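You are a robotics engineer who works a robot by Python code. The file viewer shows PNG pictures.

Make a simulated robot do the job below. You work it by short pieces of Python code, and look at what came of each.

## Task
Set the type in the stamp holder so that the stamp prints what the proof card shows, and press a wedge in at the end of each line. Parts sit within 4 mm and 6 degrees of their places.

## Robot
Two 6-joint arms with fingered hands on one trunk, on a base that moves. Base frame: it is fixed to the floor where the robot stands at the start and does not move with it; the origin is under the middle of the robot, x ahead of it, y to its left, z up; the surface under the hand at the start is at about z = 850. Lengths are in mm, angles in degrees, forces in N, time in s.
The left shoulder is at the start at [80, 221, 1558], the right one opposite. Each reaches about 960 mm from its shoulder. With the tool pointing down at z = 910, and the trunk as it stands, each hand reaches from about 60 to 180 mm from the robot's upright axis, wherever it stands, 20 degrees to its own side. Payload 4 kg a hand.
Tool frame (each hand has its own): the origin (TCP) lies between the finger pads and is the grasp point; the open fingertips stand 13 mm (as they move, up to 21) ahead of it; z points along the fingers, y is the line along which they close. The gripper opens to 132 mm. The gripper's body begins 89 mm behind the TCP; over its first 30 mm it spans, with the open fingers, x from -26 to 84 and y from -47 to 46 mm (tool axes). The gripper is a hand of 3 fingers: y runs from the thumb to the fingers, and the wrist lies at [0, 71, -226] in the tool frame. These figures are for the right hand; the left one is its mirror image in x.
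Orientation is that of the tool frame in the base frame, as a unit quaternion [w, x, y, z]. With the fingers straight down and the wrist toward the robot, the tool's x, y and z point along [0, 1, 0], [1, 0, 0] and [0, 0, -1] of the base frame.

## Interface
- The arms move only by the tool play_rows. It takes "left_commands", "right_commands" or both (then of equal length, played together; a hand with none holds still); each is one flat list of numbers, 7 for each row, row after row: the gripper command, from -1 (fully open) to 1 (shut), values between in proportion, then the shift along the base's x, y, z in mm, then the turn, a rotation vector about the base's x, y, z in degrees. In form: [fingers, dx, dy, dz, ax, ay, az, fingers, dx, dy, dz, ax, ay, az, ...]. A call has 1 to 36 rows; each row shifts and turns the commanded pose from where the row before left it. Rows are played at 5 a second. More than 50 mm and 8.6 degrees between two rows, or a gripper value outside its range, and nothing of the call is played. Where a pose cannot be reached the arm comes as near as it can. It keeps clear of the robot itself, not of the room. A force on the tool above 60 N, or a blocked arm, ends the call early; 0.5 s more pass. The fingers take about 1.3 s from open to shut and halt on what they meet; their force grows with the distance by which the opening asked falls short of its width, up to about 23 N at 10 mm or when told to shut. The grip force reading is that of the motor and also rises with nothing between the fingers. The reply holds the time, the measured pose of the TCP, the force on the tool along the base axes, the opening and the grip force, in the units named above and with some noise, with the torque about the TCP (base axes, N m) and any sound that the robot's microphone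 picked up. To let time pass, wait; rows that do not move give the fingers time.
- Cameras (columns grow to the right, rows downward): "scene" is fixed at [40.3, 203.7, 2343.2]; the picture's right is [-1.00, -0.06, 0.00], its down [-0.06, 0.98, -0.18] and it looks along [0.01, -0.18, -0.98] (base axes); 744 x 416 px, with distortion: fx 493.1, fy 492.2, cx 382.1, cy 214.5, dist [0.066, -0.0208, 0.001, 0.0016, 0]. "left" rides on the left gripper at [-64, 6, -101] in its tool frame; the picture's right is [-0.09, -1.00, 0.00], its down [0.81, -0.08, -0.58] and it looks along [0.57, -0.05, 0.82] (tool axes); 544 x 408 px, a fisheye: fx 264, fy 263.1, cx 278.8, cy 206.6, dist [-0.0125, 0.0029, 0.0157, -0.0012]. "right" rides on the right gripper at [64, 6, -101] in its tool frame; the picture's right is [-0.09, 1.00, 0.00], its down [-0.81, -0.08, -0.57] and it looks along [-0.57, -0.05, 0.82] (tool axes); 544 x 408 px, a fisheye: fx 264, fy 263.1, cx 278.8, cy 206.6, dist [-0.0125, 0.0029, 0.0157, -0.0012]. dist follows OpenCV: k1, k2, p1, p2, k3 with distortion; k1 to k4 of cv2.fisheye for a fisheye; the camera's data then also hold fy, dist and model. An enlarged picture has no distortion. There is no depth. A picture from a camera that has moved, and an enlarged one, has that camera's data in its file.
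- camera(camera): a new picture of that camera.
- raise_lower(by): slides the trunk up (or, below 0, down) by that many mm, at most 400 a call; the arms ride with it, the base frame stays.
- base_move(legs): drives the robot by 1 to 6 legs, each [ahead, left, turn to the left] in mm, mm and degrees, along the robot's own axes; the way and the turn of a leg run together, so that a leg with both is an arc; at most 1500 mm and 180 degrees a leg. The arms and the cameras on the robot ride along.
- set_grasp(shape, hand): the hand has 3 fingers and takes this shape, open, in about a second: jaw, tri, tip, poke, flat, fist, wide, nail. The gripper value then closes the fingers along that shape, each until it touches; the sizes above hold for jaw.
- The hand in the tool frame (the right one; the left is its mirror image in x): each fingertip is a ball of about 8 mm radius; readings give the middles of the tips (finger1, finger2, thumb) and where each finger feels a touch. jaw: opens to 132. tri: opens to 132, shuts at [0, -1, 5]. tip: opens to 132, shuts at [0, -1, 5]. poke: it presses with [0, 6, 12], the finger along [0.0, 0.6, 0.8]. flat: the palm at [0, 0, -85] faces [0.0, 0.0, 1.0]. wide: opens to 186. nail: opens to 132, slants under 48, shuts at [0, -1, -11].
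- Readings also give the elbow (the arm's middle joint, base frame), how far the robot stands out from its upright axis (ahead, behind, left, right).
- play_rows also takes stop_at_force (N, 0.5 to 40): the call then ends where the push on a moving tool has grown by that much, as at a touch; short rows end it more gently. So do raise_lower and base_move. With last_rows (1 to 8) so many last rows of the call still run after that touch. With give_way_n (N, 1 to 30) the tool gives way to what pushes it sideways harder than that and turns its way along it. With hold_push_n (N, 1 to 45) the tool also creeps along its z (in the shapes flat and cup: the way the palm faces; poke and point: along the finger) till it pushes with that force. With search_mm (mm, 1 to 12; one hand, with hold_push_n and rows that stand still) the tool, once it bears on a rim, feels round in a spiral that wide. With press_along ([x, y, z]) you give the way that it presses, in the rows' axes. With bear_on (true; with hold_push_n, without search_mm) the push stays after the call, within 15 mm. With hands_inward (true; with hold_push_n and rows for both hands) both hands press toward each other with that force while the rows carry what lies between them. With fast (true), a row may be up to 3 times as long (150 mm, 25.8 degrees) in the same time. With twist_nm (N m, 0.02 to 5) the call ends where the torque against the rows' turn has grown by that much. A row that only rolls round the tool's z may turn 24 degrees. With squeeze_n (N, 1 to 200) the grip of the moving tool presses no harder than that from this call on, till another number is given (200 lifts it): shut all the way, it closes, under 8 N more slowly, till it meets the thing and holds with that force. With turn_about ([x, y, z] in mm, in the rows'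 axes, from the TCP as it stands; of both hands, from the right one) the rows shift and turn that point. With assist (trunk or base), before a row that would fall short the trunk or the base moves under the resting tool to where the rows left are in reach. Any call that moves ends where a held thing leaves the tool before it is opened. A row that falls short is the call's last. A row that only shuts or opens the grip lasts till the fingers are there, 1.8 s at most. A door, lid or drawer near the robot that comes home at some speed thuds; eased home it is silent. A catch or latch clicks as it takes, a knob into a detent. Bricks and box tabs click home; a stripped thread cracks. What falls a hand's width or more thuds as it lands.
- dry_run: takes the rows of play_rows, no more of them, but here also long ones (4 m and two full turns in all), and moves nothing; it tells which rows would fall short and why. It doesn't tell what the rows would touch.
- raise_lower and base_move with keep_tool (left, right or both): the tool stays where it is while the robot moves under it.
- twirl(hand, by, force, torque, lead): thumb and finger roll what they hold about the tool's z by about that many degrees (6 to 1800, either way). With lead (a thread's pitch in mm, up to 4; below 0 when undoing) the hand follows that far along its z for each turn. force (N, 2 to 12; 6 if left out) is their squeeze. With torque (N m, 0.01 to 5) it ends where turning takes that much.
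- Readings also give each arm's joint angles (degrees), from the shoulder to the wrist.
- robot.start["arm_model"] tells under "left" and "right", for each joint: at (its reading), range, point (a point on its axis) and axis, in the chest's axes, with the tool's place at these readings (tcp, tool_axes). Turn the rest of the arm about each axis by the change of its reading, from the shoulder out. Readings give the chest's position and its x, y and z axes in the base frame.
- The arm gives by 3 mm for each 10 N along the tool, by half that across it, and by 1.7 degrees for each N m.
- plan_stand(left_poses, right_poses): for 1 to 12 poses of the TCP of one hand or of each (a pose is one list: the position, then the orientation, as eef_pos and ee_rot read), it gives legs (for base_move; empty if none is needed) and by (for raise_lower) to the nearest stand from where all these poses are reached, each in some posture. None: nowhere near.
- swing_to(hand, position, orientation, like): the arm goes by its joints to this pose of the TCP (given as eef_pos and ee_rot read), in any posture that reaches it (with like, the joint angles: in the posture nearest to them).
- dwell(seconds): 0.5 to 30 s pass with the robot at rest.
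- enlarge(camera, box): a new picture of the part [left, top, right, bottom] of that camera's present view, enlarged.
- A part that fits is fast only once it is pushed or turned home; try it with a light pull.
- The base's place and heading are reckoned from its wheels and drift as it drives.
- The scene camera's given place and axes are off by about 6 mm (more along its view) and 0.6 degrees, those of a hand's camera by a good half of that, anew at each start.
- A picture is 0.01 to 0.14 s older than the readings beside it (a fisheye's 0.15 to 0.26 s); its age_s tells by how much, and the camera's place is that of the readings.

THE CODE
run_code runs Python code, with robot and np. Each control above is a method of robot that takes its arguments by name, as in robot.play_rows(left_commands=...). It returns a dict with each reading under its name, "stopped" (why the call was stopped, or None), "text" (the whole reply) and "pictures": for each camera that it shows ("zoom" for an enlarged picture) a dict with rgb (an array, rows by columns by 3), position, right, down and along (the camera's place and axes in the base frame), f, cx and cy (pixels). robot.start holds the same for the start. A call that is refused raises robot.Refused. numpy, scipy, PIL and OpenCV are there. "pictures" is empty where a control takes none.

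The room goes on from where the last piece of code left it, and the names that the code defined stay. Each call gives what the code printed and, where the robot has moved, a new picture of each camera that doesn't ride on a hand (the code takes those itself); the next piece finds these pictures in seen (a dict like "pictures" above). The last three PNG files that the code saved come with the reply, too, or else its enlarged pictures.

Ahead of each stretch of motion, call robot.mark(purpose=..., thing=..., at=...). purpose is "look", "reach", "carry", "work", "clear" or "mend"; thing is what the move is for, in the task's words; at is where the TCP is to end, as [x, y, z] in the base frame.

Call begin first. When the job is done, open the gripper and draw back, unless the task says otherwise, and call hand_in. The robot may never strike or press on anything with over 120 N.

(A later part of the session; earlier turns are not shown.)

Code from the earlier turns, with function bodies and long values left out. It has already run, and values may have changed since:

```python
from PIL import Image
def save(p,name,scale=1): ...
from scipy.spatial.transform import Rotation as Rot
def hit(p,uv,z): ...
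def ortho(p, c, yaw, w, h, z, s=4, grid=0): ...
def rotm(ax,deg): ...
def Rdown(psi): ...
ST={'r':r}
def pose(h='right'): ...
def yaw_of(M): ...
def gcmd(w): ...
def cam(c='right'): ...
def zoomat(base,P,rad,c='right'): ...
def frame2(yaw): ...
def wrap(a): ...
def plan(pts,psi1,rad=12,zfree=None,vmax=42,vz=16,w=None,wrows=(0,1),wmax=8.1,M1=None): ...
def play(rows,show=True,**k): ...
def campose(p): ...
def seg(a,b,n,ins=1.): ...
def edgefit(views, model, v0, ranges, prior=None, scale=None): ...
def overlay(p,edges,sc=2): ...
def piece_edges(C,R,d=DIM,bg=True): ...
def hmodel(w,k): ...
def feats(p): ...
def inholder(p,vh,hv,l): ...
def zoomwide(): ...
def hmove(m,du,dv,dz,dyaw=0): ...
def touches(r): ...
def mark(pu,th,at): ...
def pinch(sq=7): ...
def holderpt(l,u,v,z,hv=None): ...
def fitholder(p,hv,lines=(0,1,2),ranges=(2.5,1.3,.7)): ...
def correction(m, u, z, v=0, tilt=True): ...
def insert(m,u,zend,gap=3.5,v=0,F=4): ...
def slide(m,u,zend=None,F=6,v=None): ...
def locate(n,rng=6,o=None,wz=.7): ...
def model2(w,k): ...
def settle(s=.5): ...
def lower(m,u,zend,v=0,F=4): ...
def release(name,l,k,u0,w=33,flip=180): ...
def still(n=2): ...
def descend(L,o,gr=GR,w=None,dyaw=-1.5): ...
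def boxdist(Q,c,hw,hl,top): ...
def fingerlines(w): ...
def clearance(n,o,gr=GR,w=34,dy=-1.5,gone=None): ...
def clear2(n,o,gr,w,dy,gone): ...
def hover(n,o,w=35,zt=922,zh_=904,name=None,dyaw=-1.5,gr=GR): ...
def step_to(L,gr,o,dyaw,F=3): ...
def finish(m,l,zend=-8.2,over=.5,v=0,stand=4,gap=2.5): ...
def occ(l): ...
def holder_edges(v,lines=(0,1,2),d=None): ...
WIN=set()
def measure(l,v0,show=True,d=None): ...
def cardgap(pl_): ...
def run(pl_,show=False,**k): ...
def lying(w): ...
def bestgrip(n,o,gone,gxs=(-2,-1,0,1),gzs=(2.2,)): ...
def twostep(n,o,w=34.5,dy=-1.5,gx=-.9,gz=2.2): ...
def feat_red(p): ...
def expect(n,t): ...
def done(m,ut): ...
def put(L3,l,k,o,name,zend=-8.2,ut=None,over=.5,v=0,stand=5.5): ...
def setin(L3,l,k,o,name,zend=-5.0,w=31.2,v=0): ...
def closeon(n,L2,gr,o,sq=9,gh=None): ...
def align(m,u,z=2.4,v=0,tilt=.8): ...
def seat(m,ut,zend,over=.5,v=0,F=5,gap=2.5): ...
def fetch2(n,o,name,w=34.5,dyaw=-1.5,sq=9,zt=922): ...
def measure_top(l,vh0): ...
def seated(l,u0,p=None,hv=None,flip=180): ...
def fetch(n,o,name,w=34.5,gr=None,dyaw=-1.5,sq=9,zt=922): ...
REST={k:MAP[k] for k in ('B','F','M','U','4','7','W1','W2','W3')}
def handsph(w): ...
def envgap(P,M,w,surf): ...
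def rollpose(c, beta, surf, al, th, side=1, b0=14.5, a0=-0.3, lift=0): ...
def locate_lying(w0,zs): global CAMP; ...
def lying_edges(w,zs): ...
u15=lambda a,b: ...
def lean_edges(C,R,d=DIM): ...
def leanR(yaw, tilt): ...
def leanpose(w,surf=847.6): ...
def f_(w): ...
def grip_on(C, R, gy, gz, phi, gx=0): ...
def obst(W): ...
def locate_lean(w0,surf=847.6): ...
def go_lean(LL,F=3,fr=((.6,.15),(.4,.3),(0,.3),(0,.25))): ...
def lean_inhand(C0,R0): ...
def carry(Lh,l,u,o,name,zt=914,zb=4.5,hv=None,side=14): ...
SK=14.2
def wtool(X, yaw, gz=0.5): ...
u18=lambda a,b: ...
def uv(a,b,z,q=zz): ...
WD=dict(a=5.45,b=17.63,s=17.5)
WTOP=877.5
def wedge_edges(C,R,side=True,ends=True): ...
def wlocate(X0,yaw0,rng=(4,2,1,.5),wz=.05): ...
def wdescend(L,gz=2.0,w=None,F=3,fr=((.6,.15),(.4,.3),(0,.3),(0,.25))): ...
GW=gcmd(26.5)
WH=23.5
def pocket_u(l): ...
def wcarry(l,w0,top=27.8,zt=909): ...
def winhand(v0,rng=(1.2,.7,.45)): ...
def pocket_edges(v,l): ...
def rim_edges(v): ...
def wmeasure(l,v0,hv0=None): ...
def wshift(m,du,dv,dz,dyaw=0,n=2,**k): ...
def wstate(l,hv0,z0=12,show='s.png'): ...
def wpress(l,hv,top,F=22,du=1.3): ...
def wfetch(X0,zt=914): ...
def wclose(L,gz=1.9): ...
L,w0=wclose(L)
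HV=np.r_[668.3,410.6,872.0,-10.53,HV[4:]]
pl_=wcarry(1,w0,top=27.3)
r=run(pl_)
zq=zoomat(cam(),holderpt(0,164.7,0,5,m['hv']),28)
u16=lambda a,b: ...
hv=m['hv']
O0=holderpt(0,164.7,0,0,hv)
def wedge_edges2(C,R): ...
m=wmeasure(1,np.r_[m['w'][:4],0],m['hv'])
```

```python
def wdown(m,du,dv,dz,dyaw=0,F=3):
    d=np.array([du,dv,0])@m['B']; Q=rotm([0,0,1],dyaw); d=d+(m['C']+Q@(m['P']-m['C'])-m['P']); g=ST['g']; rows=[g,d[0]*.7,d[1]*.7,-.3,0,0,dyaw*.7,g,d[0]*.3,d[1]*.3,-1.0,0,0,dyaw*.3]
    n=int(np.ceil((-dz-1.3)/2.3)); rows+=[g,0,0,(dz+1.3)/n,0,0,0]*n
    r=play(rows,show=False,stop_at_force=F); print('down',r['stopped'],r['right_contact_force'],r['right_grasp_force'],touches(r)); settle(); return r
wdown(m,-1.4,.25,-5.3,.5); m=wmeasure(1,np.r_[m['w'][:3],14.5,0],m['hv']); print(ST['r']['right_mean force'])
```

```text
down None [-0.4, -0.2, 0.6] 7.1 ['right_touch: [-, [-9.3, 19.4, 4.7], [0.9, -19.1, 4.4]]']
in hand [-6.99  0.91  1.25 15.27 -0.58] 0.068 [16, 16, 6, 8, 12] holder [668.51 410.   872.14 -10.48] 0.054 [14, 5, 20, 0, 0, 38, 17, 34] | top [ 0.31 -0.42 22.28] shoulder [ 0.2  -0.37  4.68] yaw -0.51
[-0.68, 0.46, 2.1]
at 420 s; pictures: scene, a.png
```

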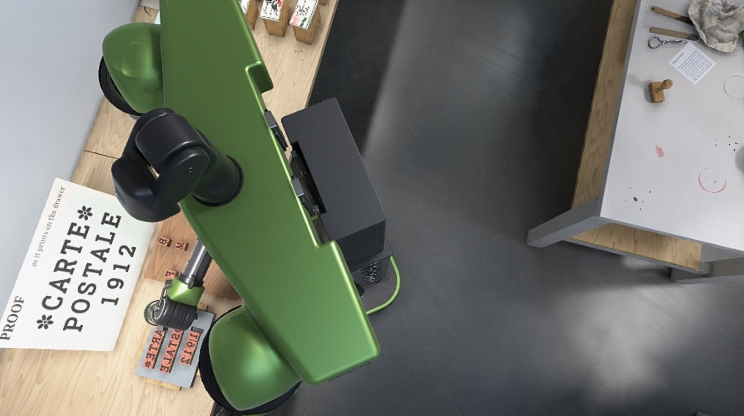

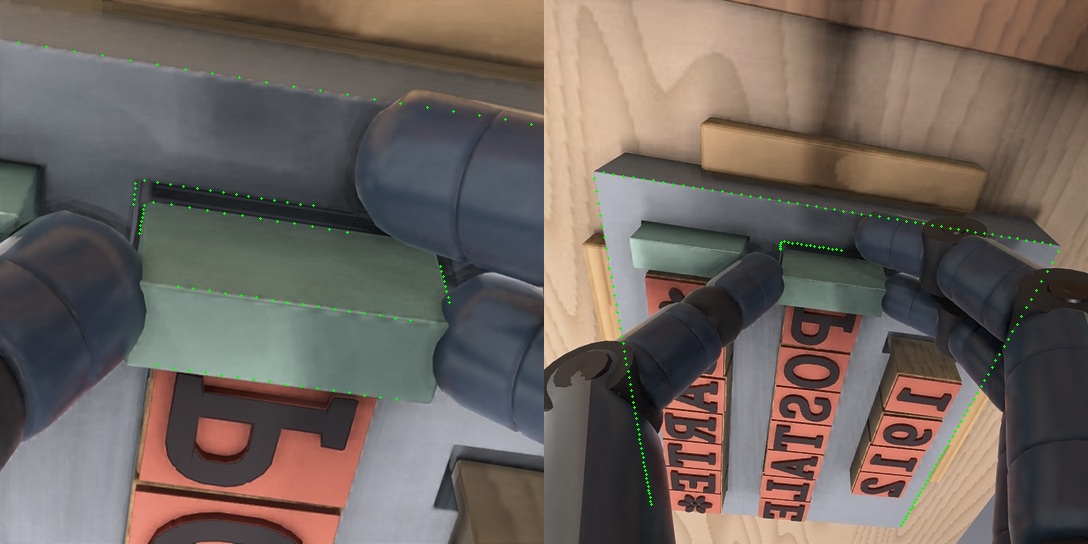

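```python
mark('clear','wedge',pose()[0]+[0,0,10])
r=play([gcmd(39),0,0,0,0,0,0]*2+[gcmd(39),0,0,2,0,0,0],show=False); print(touches(r),r['right_contact_force']); settle()
ws,hv,zh=wstate(1,m['hv'],14)
```

```text
['right_touch: [-, -, [4.5, -30.1, 11.1]]'] [-4.0, -0.1, 1.3]
wedge u,v,top,yaw [ 1.14 -0.1  14.35 -0.29] 0.055 [16, 16, 8, 5] holder [667.96 410.62 870.85 -10.24]
at 422 s; pictures: scene, s.png
```

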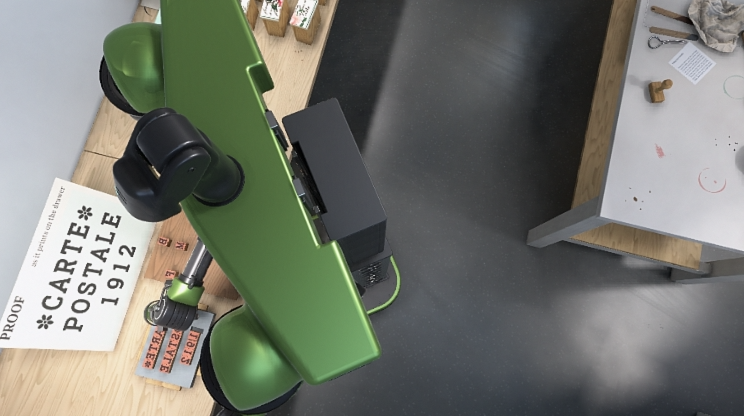

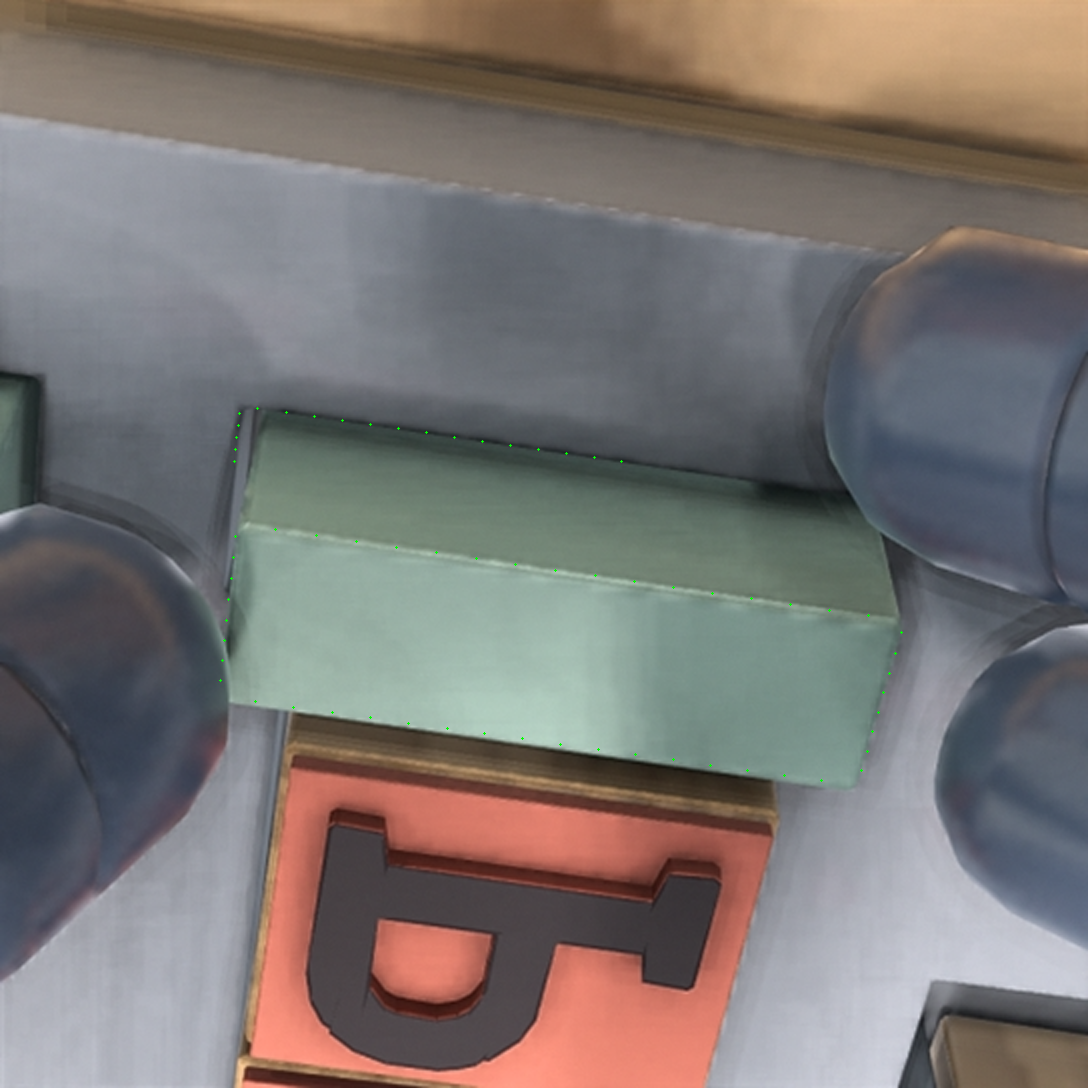

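```python
hv=m['hv']; Pc=wpress(1,hv,12.6,du=1.5); g=ST['g']; print(Pc)
r=play([g,0,0,-1.6,0,0,0]*13,stop_at_force=18); print(touches(r))
```

```text
t 424.0 stop None pos [601.4, 242.2, 903.6] yaw -175.7 zax [-0.003, -0.003, -1.0] F [0.0, 0.9, -1.0] w 10.8 gf 0.1 q [-42.5, 0.2, 0.0, 87.3, -37.8, -72.4, -108.0] tips [[12.7, 11.3, 5.2], [-11.8, 11.0, 5.1], [0.2, -15.8, 3.5]]
[]
[598.55 242.9  901.07]
t 426.9 stop stopped in row 11 (right hand): the force on the tool changed by as much as was asked; the commanded pose now lies on the row's line, as far along as the tool got pos [600.4, 243.5, 899.3] yaw -175.5 zax [0.001, 0.007, -1.0] F [-2.1, -2.1, 5.5] w 0.1 gf 7.2 q [-42.5, 0.0, 0.0, 86.5, -38.0, -71.1, -107.1] tips [[11.3, 2.4, 3.4], [-12.3, 2.0, 3.7], [0.0, -6.0, 3.4]]
['right_touch: [-, [-8.2, -1.0, 9.4], -]', 'heard: snap']
at 427 s; pictures: scene
```

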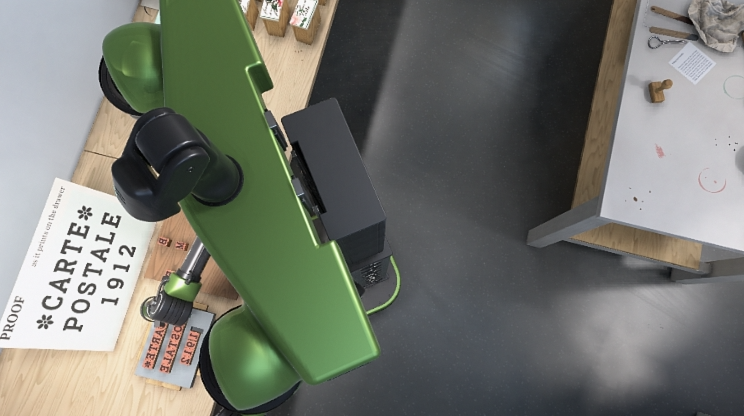

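```python
WIN.add(1); REST.pop('W2',None); W3=REST.pop('W3',None)
Pg,Mg=wtool([450.6,20.8,878.3],-10.5,1.8)
for w_ in (38,40,42,44):
    S=handsph(w_); W=Pg+S[:,:3]@Mg.T-[0,0,1.9]
    Wl=np.vstack([np.linspace(W[10],W[11],6),np.linspace(W[11],W[12],6)]); rl=np.r_[np.linspace(9.3,10,6),np.linspace(10,13,6)]
    print(w_,{k:round(float((boxdist(Wl,REST[k],11.1,14,887.5)-rl).min()),1) for k in ('4','7')})
```

```text
38 {'4': 11.2, '7': 2.5}
40 {'4': 10.6, '7': 1.8}
42 {'4': 9.9, '7': 1.1}
44 {'4': 9.2, '7': 0.5}
at 427 s; pictures: none, as the robot has not moved
```

```python
X0=np.array([450.6,20.8,878.3]); Pg,Mg=wtool(X0,-10.5,2); P,M=pose(); mark('reach','wedge',Pg)
pl_=plan([[P[0],P[1],915],[Pg[0],Pg[1],915],Pg+[0,0,19]],yaw_of(Mg),rad=[(10,50),(50,10)],w=42,wrows=(.2,.7))
print(pl_['Ps'].round(0).tolist()); r=run(pl_); assert r['stopped'] is None; settle()
L=wlocate(X0,-10.5); assert abs(L['X'][2]-WTOP)<2.5
L['X']=L['X']-frame2(-10.5)[1]*.5
wdescend(L,gz=2.3); L=wlocate(L['X'],L['yaw'],(2.5,1.2,.6))
```

```text
[[600.0, 243.0, 905.0], [587.0, 223.0, 914.0], [567.0, 192.0, 915.0], [546.0, 160.0, 915.0], [525.0, 128.0, 915.0], [505.0, 96.0, 915.0], [484.0, 65.0, 915.0], [464.0, 33.0, 914.0], [451.0, 14.0, 905.0], [451.0, 14.0, 899.0]]
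wedge [451.53  20.49 878.94 -10.51] 0.035 [16, 16, 8, 8, 7, 8] in tool [-8.98  0.04 17.15] skew 14.1
None [0.1, -0.4, -0.2] []
wedge [451.29  21.69 878.64 -10.38] 0.058 [16, 16, 8, 8, 7, 10] in tool [-6.57 -0.9   2.81] skew 13.9
at 432 s; pictures: scene, l.png
```

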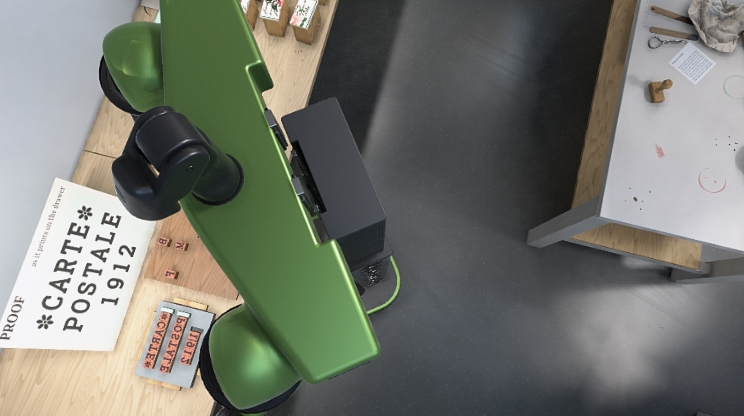

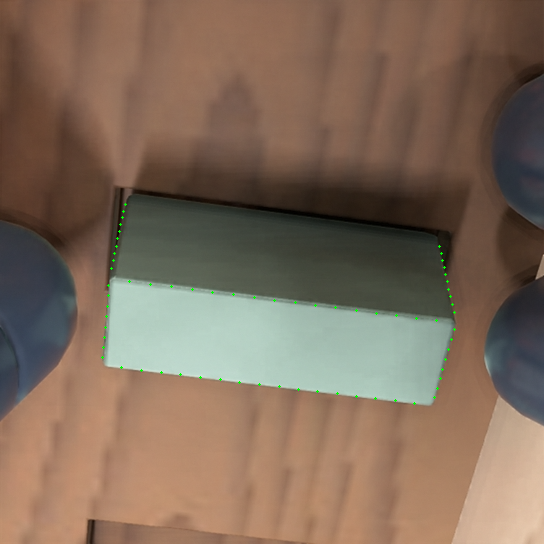

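```python
L,w0=wclose(L,gz=1.4)
ps=cam('scene'); zs=zoomat(ps,holderpt(1,85,0,10),125,'scene'); im=ortho(zs,holderpt(1,85,0,14)[:2],-10.5,250,190,886,s=4); Image.fromarray(im).save('z.png')
```

```text
29.2 6.1 [[11.7, 16.2, 2.7], [-11.6, 24.4, 5.4], [0.0, -22.5, 4.7]] ['right_touch: [-, [-9.9, 19.0, 6.1], [-2.4, -16.9, 4.4]]']
wedge [449.6   20.53 879.34 -10.69] 0.036 [16, 16, 2, 1, 4, 7] in tool [-6.96  1.02  1.53] skew 14.2
[-6.68  0.98  1.42 15.21  0.33] {'n': 73, 'med': 0.04067172001114509, 'cnt': [16, 16, 6, 8, 12]}
at 434 s; pictures: scene, l.png, z.png
```

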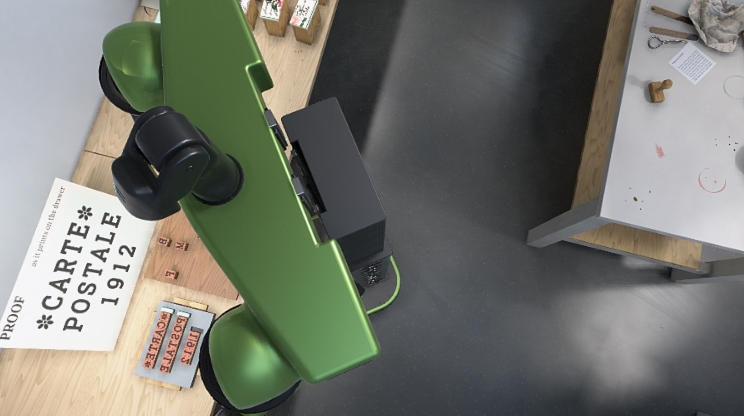

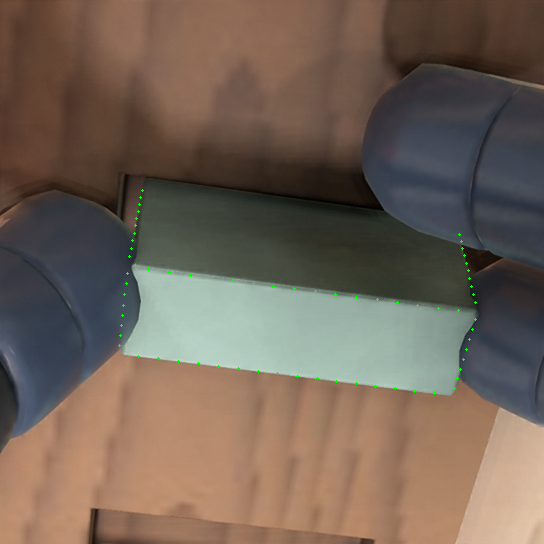

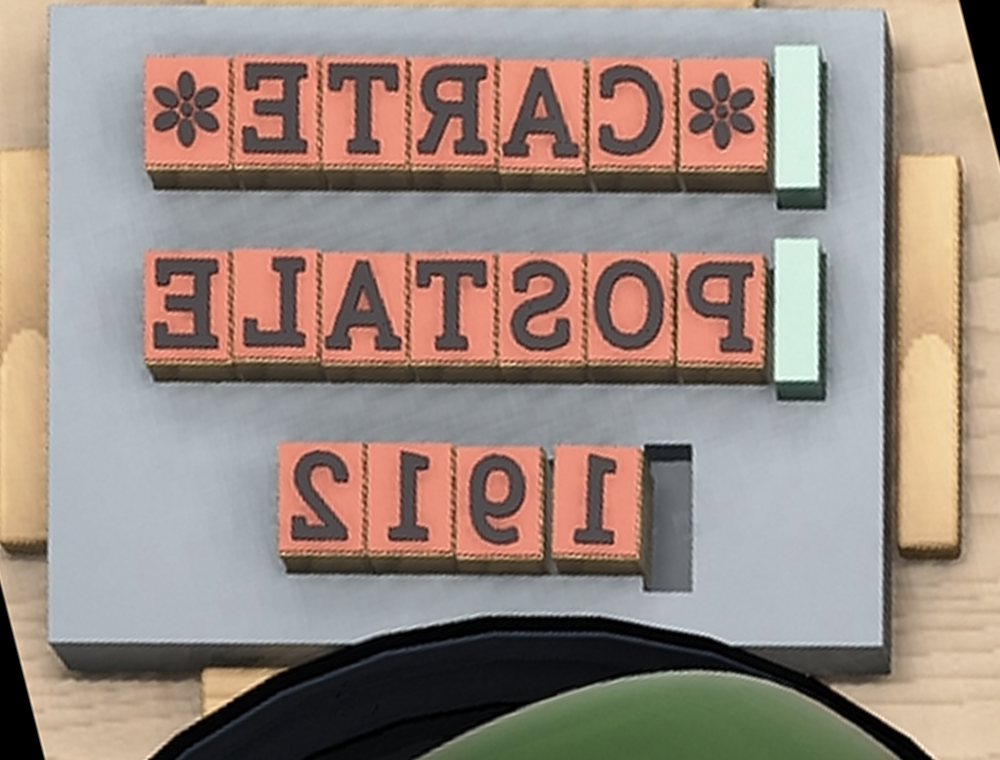

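```python
w0[3]=14.5; HV=np.r_[668.4,410.3,871.8,-10.5,HV[4:]]
Mg=Rdown(HV[3]+180+w0[3]); Pg=holderpt(2,97+2.5,0,28.0)-Mg@w0[:3]; P,M=pose(); mark('carry','wedge',Pg-[0,0,5.5]+np.r_[-2.5*frame2(HV[3])[0][:2],0])
V=Pg+frame2(HV[3])[0]*30-frame2(HV[3])[1]*8; V[2]=911
pl_=plan([[P[0],P[1],911],V,Pg+frame2(HV[3])[0]*4+[0,0,5],Pg],yaw_of(Mg),rad=[(13,40),(40,14),(8,4)],vmax=28,vz=10); print(pl_['Ps'].round(0).tolist())
# clearance of the hand and the wedge from the spare type and from line 2 of the holder
cl=[]
for Pp in pl_['Ps']:
    S=handsph(31); W=Pp+S[:,:3]@Mg.T-[0,0,1.9]; c1=holderpt(1,85,0,0); Wd=Pp+(w0[:3]+np.array([[0,y,23.5] for y in (-18,0,18)])@rotm([0,0,1],14.5).T)@Mg.T
    cl.append([min((boxdist(W,b,11.1,14,887.5)-S[:,3]).min() for b in REST.values()),min(boxdist(Wd,b,11.1,14,887.5).min()-6 for b in REST.values()),(boxdist(W,[c1[0],c1[1],-10.5],86,14,887.5)-S[:,3]).min()])
print(np.min(cl,0)); assert np.min(cl)>2
r=run(pl_); print(r['stopped'],r['right_grasp_force'],r['right_fingertips']); settle(); m=wmeasure(2,w0)
```

```text
[[452.0, 15.0, 885.0], [452.0, 15.0, 894.0], [452.0, 18.0, 904.0], [459.0, 36.0, 910.0], [468.0, 62.0, 911.0], [477.0, 88.0, 911.0], [485.0, 113.0, 911.0], [494.0, 139.0, 911.0], [503.0, 165.0, 911.0], [512.0, 191.0, 911.0], [521.0, 217.0, 911.0], [530.0, 242.0, 911.0], [540.0, 268.0, 910.0], [549.0, 287.0, 905.0], [550.0, 290.0, 901.0]]
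[ 7.69 19.24  2.72]
None 4.9 [[12.0, 16.9, 4.6], [-11.6, 24.4, 5.4], [0.0, -22.5, 4.7]]
in hand [-6.46  0.8   1.42 15.38 -0.27] 0.057 [16, 16, 6, 8, 12] holder [669.09 410.02 870.52 -10.29] 0.027 [14, 5, 0, 0, 7, 38, 0, 39] | top [ 3.55 -0.6  27.77] shoulder [ 3.5  -0.55 10.17] yaw -1.18
at 439 s; pictures: scene, a.png
```

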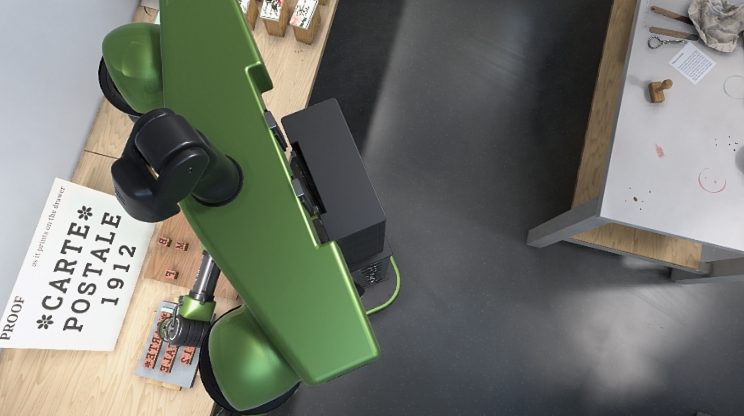

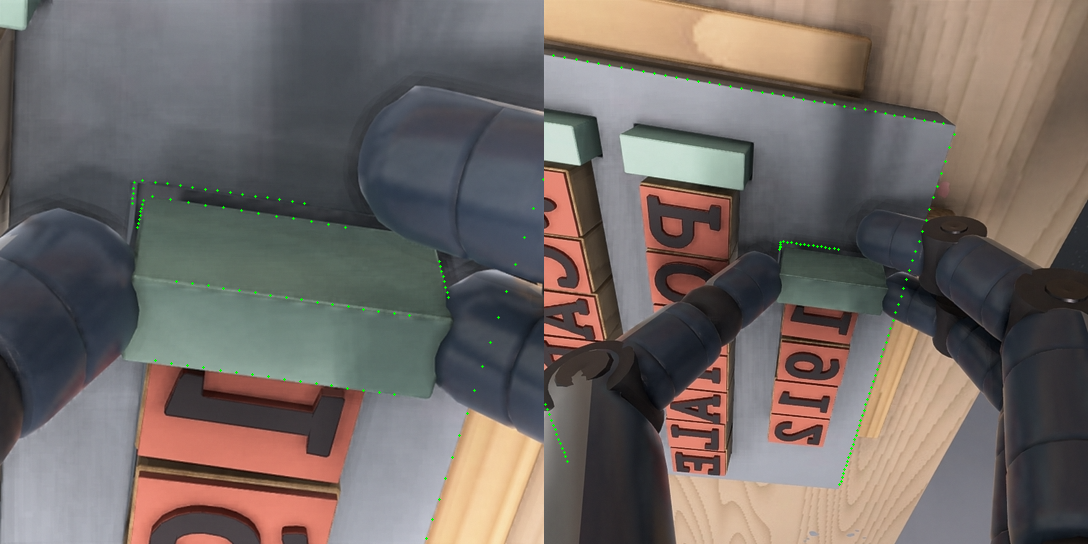

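```python
g=ST['g']; Bm=m['B']; st=[((-1.4,.3,-.8),.3),((-.8,.1,-2.0),.2),((-.6,0,-1.9),0),((-1.0,0,0),0),((-.9,0,0),0)]
r=play(sum([[g,*(np.array(d)@Bm),0,0,a_] for d,a_ in st],[]),show=False,stop_at_force=3); print(r['stopped'],r['right_contact_force'],r['right_grasp_force'],touches(r)); settle()
m=wmeasure(2,np.r_[m['w'][:3],14.8,0],m['hv']); print(ST['r']['right_mean force'])
```

```text
stopped in row 5 (right hand): the force on the tool changed by as much as was asked; the commanded pose now lies on the row's line, as far along as the tool got [1.3, -0.8, 2.9] 6.8 ['right_touch: [-, [-10.0, 17.4, 5.0], [-1.7, -17.0, 4.5]]']
in hand [-6.89  0.62  1.41 15.69  5.39] 0.032 [15, 16, 5, 8, 12] holder [668.18 410.34 870.65 -10.28] 0.056 [14, 5, 0, 0, 6, 37, 0, 39] | top [ 0.27 -0.52 24.  ] shoulder [ 1.95 -0.5   6.48] yaw -1.04
[1.35, -0.59, 2.48]
at 442 s; pictures: scene, a.png
```

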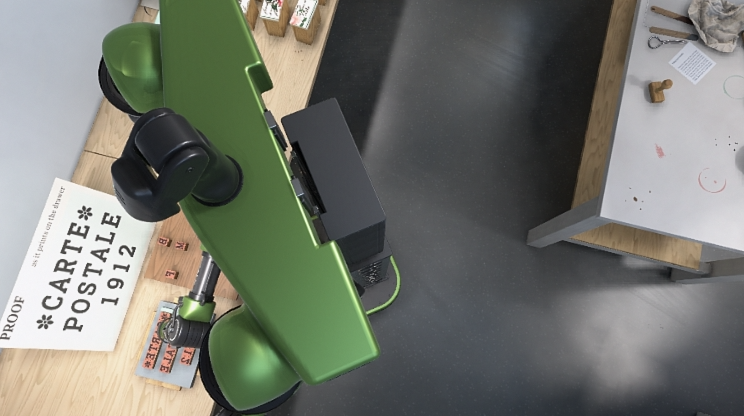

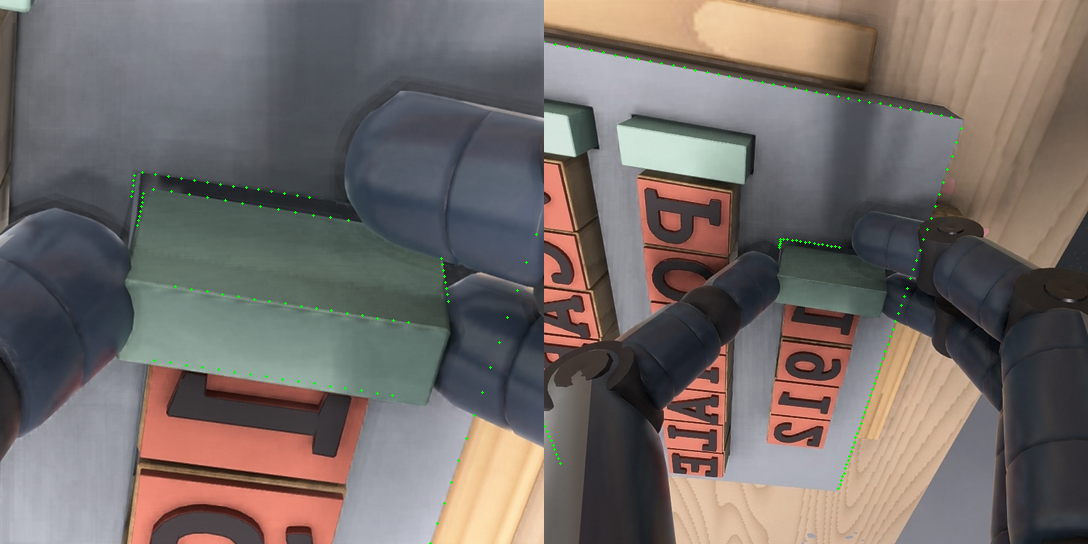

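```python
mark('mend','wedge',pose()[0]+[0,0,2])
r=play([ST['g'],0,0,1.2,0,0,0]*2,show=False); r=settle(); print(r['right_mean force'],r['right_grasp_force'],r['right_fingertips'],touches(r))
def winhand6(v0,rng=(1.2,.7,.45)):
    zh=robot.enlarge(camera='right',box=[220,135,340,245])['pictures']['zoom']; P,M=campose(zh); a,b,s_=WD['a'],WD['b'],WD['s']
    Rw=lambda w:rotm([0,0,1],w[3])@rotm([0,1,0],w[4])@rotm([1,0,0],w[5])
    def model(w,k):
        C=P+M@w[:3]; R=M@Rw(w); ex=[(seg([-a,b,.2],[-a+3,b,.2],4,.5),[0,1,0],'green',1,.03),(seg([-a,-b,.2],[-a+3,-b,.2],4,.5),[0,-1,0],'green',1,.03)]
        return wedge_edges2(C,R)+[(C+Q@R.T,R@np.array(N,float),f,sg,th) for Q,N,f,sg,th in ex]
    w,info=edgefit([zh],model,v0,rng,prior=lambda w:np.r_[np.full(2,(w[2]-v0[2])*.05),w[5]*.02,(w[:2]-v0[:2])*.01])
    Image.fromarray(overlay(zh,model(w,0),2)).save('l.png'); print(w,info); return w,zh,P+M@w[:3],M@Rw(w)
w6,zh,C,R=winhand6(np.r_[m['w'],0],(1.6,1,.7,.45))
```

```text
[0.43, -0.29, -0.06] 4.7 [[12.0, 16.5, 3.4], [-11.6, 23.8, 4.4], [-0.3, -22.7, 4.0]] ['right_touch: [-, [-10.6, 17.6, 4.8], [-2.5, -16.9, 4.4]]']
[-6.3   1.    0.67 15.97  1.43 -0.59] {'n': 67, 'med': 0.08840938394572408, 'cnt': [16, 16, 5, 8, 12, 4, 1]}
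at 443 s; pictures: scene, l.png
```

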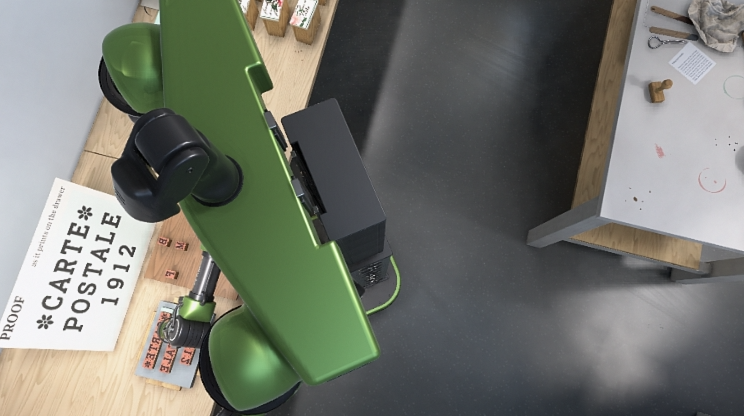

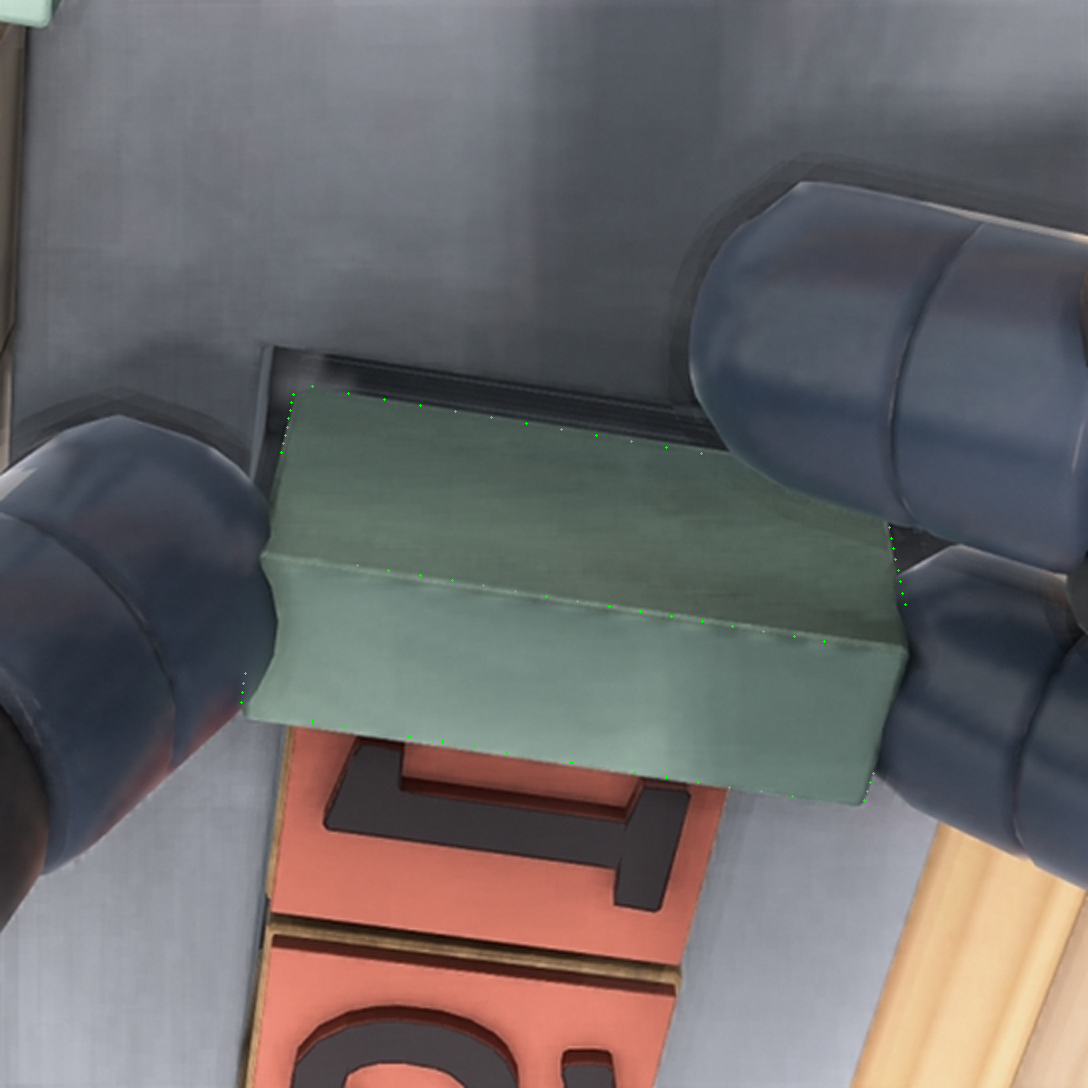

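```python
def wmeasure6(l,v0,hv0,zr=871.6):
    w,zh,C,R=winhand6(v0); zw=robot.enlarge(camera='right',box=[130,60,420,330])['pictures']['zoom']
    h_,i2=edgefit([zh,zw],lambda h_,k:pocket_edges(h_,l)*3 if k==0 else rim_edges(h_),np.r_[hv0[:2],zr,hv0[3]],(2.5,1.3,.7),prior=lambda h_:np.r_[(h_[:2]-hv0[:2])*.03,np.full(30,(h_[2]-zr)*.1)]); hv=np.r_[h_,HV[4:]]
    Bm=np.vstack([frame2(hv[3]),[0,0,1]]); Oc=holderpt(l,pocket_u(l),0,0,hv)
    top=Bm@(C-Oc); foot=Bm@(C+R@[0,0,WH]-Oc); dy=wrap(yaw_of(R)-180-hv[3])
    print('holder',hv[:4],round(i2['med'],3),'| top',top,'tip',foot,'yaw',round(dy,2))
    Image.fromarray(overlay(zh,pocket_edges(hv,l)+wedge_edges2(C,R),2)).save('l.png')
    return dict(w=w,hv=hv,top=top,foot=foot,dy=dy,C=C,R=R,P=campose(zh)[0],M=campose(zh)[1],B=Bm,Oc=Oc,zh=zh)
m=wmeasure6(2,w6,m['hv'])
def typepos(l,u0,m):
    hv=m['hv']; Bq=frame2(hv[3]); Oq=holderpt(l,0,0,0,hv)
    def model(w,k):
        E=piece_edges(Oq+w[0]*Bq[0]+w[1]*Bq[1]+[0,0,14.2],Rdown(hv[3]+180+w[2]),bg=False); return [E[i] for i in (1,5,6)]
    w,info=edgefit([m['zh']],model,[u0,0,0],(1.2,.7,.5)); return w.round(2),info['cnt']
print(typepos(2,80,m))
```

```text
[-6.32  0.99  0.66 16.14  1.41 -0.47] {'n': 68, 'med': 0.10625733259038136, 'cnt': [16, 16, 6, 8, 12, 4, 1]}
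holder [671.46 407.06 881.32 -10.22] 0.038 | top [-3.2  -4.47 16.56] tip [-2.56 -4.58 -6.94] yaw -1.49
numpy/_core/fromnumeric.py:3860: RuntimeWarning: Mean of empty slice.
  return _methods._mean(a, axis=axis, dtype=dtype,
numpy/_core/_methods.py:144: RuntimeWarning: invalid value encountered in scalar divide
  ret = ret.dtype.type(ret / rcount)
(array([-55434.37,   -280.57,     94.36]), [0, 0, 0])
at 443 s; pictures: l.png
```

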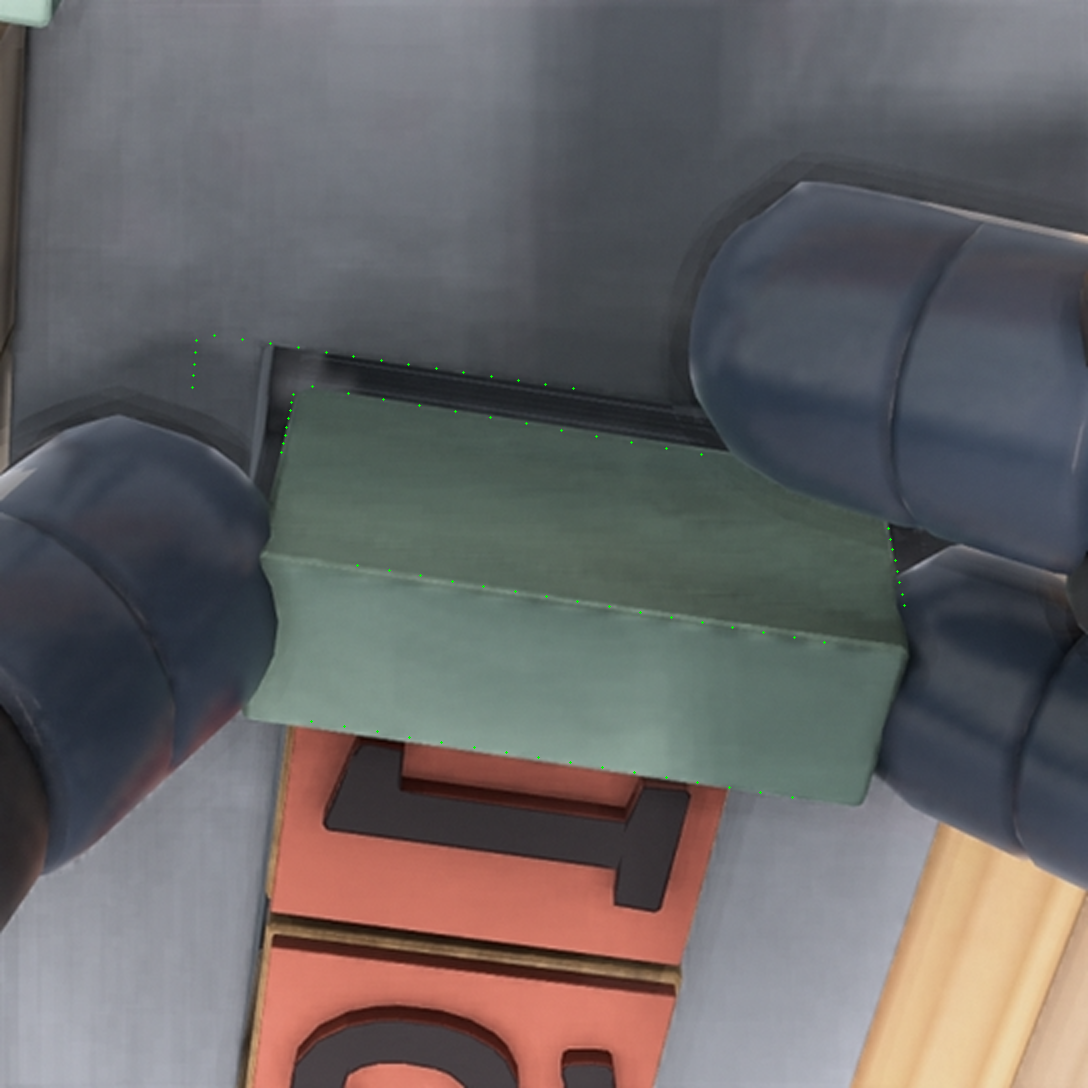

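```python
def wmeasure6(l,v0,hv0,zr=871.6):
    w,zh,C,R=winhand6(v0); zw=robot.enlarge(camera='right',box=[130,60,420,330])['pictures']['zoom']; F_=lambda h_:np.r_[h_[:2],zr,h_[2]]
    h_,i2=edgefit([zh],lambda h_,k:pocket_edges(F_(h_),l),np.r_[hv0[:2],hv0[3]],(2.5,1.3,.7),prior=lambda h_:np.r_[(h_[:2]-hv0[:2])*.01,np.full(4,(h_[2]+10.45)*.2)]); hv=np.r_[F_(h_),HV[4:]]
    Bm=np.vstack([frame2(hv[3]),[0,0,1]]); Oc=holderpt(l,pocket_u(l),0,0,hv)
    top=Bm@(C-Oc); foot=Bm@(C+R@[0,0,WH]-Oc); dy=wrap(yaw_of(R)-180-hv[3])
    print('holder',hv[:4],round(i2['med'],3),i2['cnt'],'| top',top,'tip',foot,'yaw',round(dy,2))
    Image.fromarray(overlay(zh,pocket_edges(hv,l)+wedge_edges2(C,R),2)).save('l.png')
    return dict(w=w,hv=hv,top=top,foot=foot,dy=dy,C=C,R=R,P=campose(zh)[0],M=campose(zh)[1],B=Bm,Oc=Oc,zh=zh)
m=wmeasure6(2,w6,np.array([668.4,410.2,871.6,-10.45]))
def typepos(l,m):
    hv=m['hv']; Bq=frame2(hv[3]); Oq=holderpt(l,0,0,0,hv); f=lambda a,b:((hit(m['zh'],(np.array([a,b])+.5)/2-.5,hv[2]+14.2)[0]-Oq)@Bq.T).round(2); return f
f=typepos(2,m); print('1 far edge',f(274,912),f(681,965),'9 near edge',f(272,948),f(674,995))
```

```text
[-6.52  0.98  1.27 14.96  1.75 -0.69] {'n': 67, 'med': 0.047461409127081605, 'cnt': [16, 16, 5, 8, 12, 4, 1]}
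holder [668.83 412.33 871.6  -10.36] 0.017 [14, 5] | top [ 1.57 -0.66 25.67] tip [ 2.36 -0.85  2.18] yaw -0.18
1 far edge [69.5  13.91] [ 69.44 -13.18] 9 near edge [66.38 13.73] [ 66.75 -13.25]
at 443 s; pictures: l.png
```

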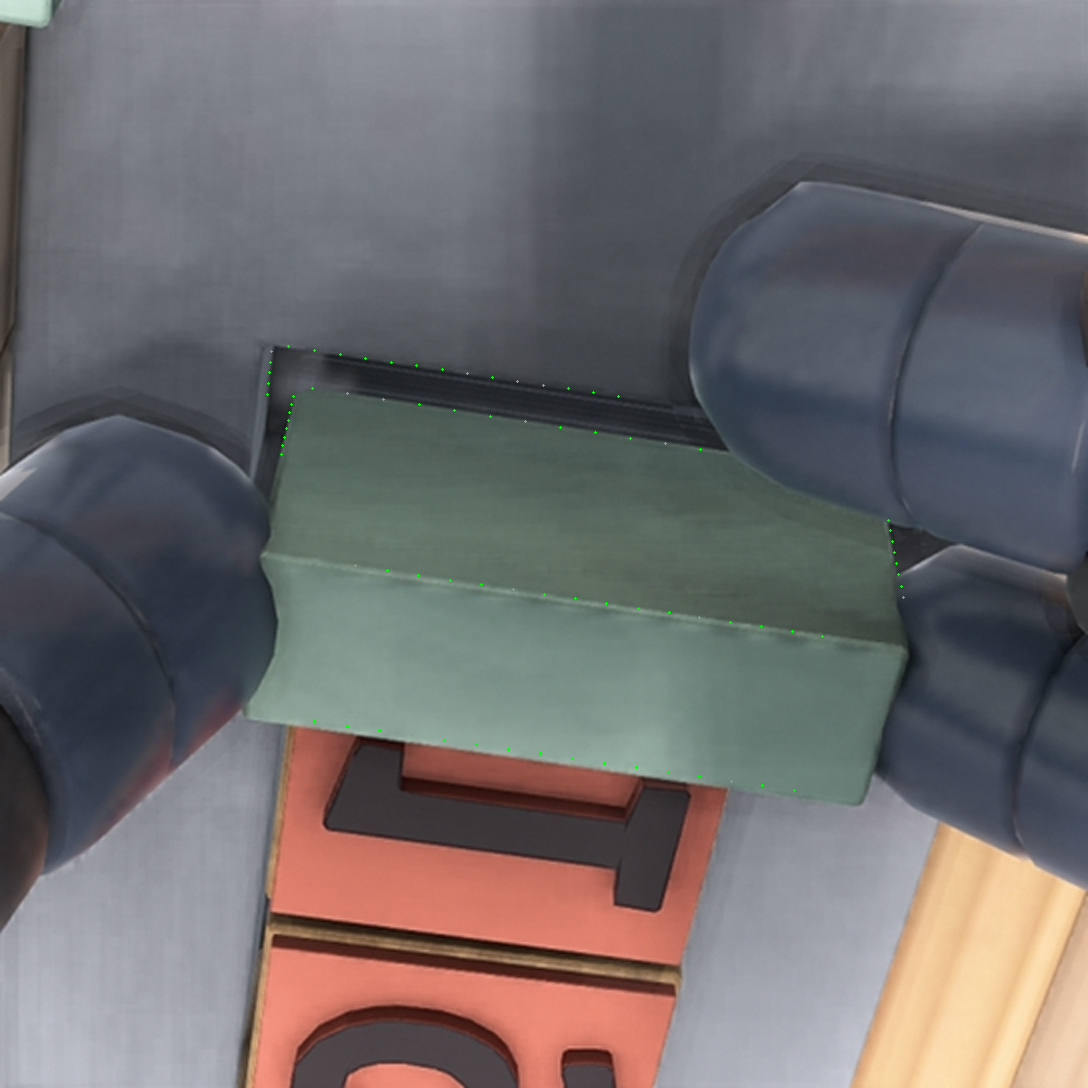

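```python
mark('carry','wedge',pose()[0]+np.array([-2.0,.9,-4])@m['B'])
def wmove(m,ut,vt,zt,k=.9,tilt=.7,n=3,F=3):
    # put the wedge's tip at (ut,vt,zt), upright and square
    Rt=Rdown(m['hv'][3]+180); rv=Rot.from_matrix(Rt@m['R'].T).as_rotvec()*tilt; Q=Rot.from_rotvec(rv).as_matrix(); T=m['C']+m['R']@[0,0,WH]
    d=T+(np.array([ut,vt,zt])-m['foot'])*k@m['B']+Q@(m['P']-T)-m['P']
    r=play([ST['g'],*(d/n),*(np.degrees(rv)/n)]*n,show=False,stop_at_force=F); print('move',d,np.degrees(rv),r['stopped'],r['right_contact_force'],r['right_grasp_force']); settle(); return r
wmove(m,-1.7,.2,1.6,n=4); m=wmeasure6(2,m['w'],m['hv']); print(ST['r']['right_mean force'])
```

```text
move [ 1.36  2.88 -0.64] [ 1.26 -0.55  0.12] None [-0.5, -0.2, 1.4] 4.0
[-6.57  0.69  0.89 13.53  4.75 -2.68] {'n': 57, 'med': 0.024460383158821673, 'cnt': [16, 16, 5, 8, 0, 4, 3]}
holder [669.11 410.66 871.6  -10.41] 0.023 [14, 5] | top [-2.22  0.56 24.94] tip [-0.72 -0.28  1.5 ] yaw 1.43
[0.3, -0.43, 1.23]
at 445 s; pictures: scene, l.png
```

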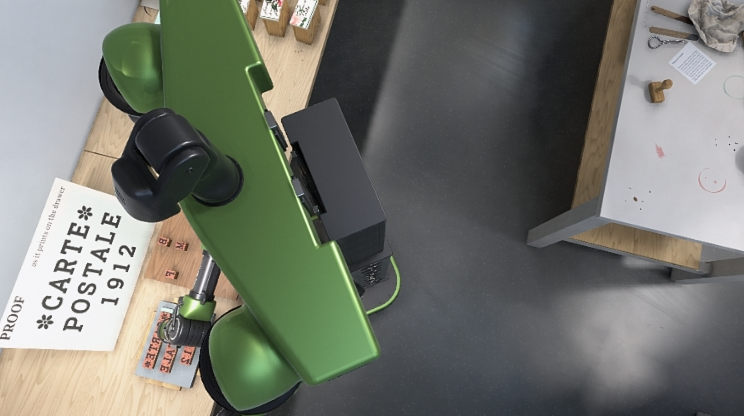

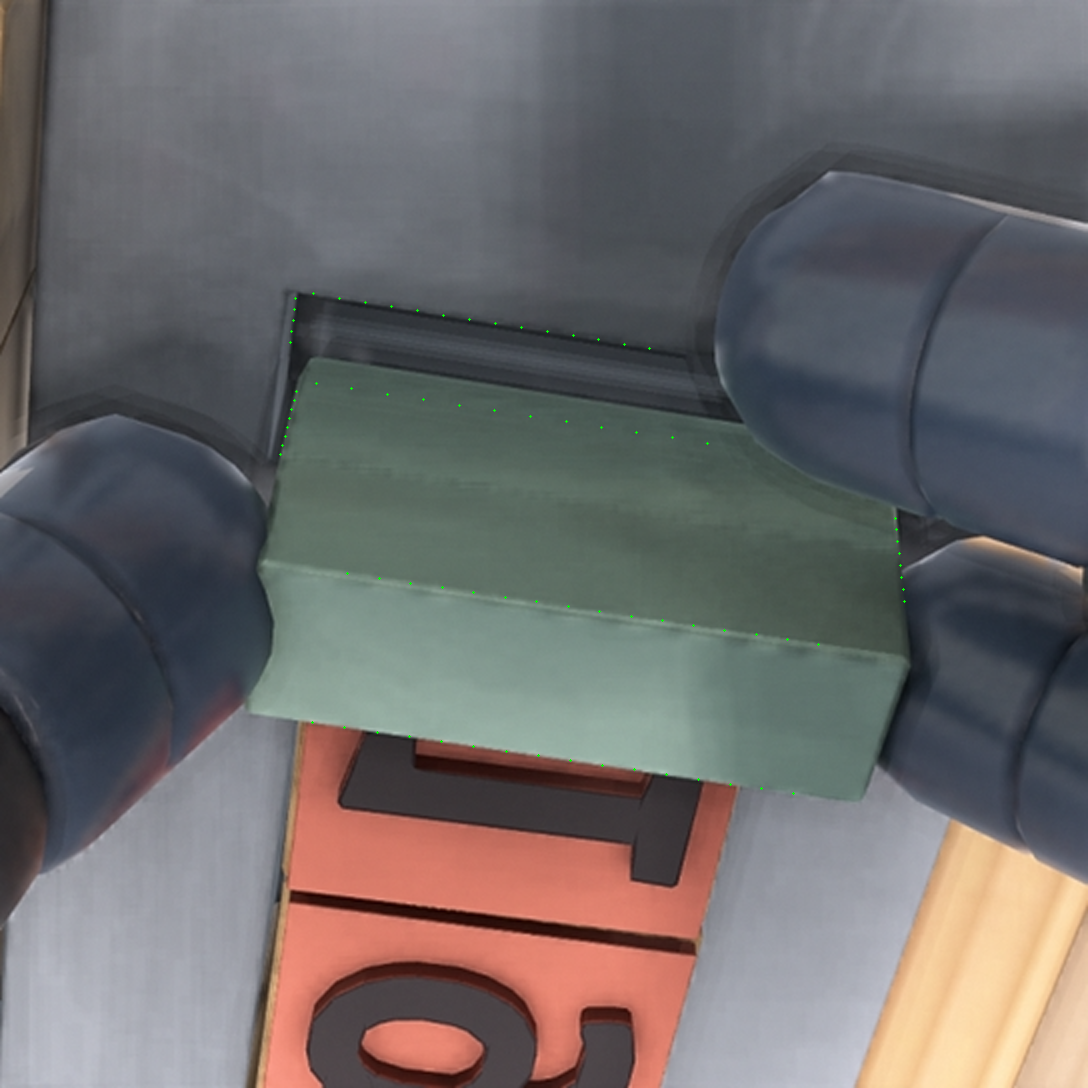

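```python
print(touches(ST['r']),ST['r']['right_fingertips'],ST['r']['right_moment'],ST['r']['right_grasp_force'])
m=wmeasure6(2,np.array([-6.9,.7,.9,14.5,10.5,-1]),m['hv'])
f=typepos(2,m); print('1 far edge',f(291,890),f(697,941),'9 near edge',f(289,903),f(694,954))
zw=robot.enlarge(camera='right',box=[200,100,400,300])['pictures']['zoom']; save(zw,'z.png',1.8)
ps=cam('scene'); zs=zoomat(ps,holderpt(2,85,0,10),50,'scene'); save(zs,'zs.png',1.2)
```

```text
['right_touch: [-, [-10.3, 17.4, 6.4], [-2.3, -16.8, 4.3]]'] [[12.2, 19.3, 3.6], [-11.6, 24.2, 5.8], [-0.4, -24.2, 4.0]] [-0.03, 0.03, 0.01] 5.6
[-4.08  2.28 -3.25 22.68  7.53  9.  ] {'n': 62, 'med': 0.07820786121296862, 'cnt': [16, 16, 4, 4, 11, 4, 2]}
holder [669.09 410.69 871.6  -10.4 ] 0.019 [14, 5] | top [ 0.68 -0.36 29.02] tip [3.71 3.08 5.97] yaw -6.57
1 far edge [67.89 13.86] [ 68.28 -12.82] 9 near edge [66.76 13.87] [ 67.12 -12.87]
at 445 s; pictures: l.png, z.png, zs.png
```

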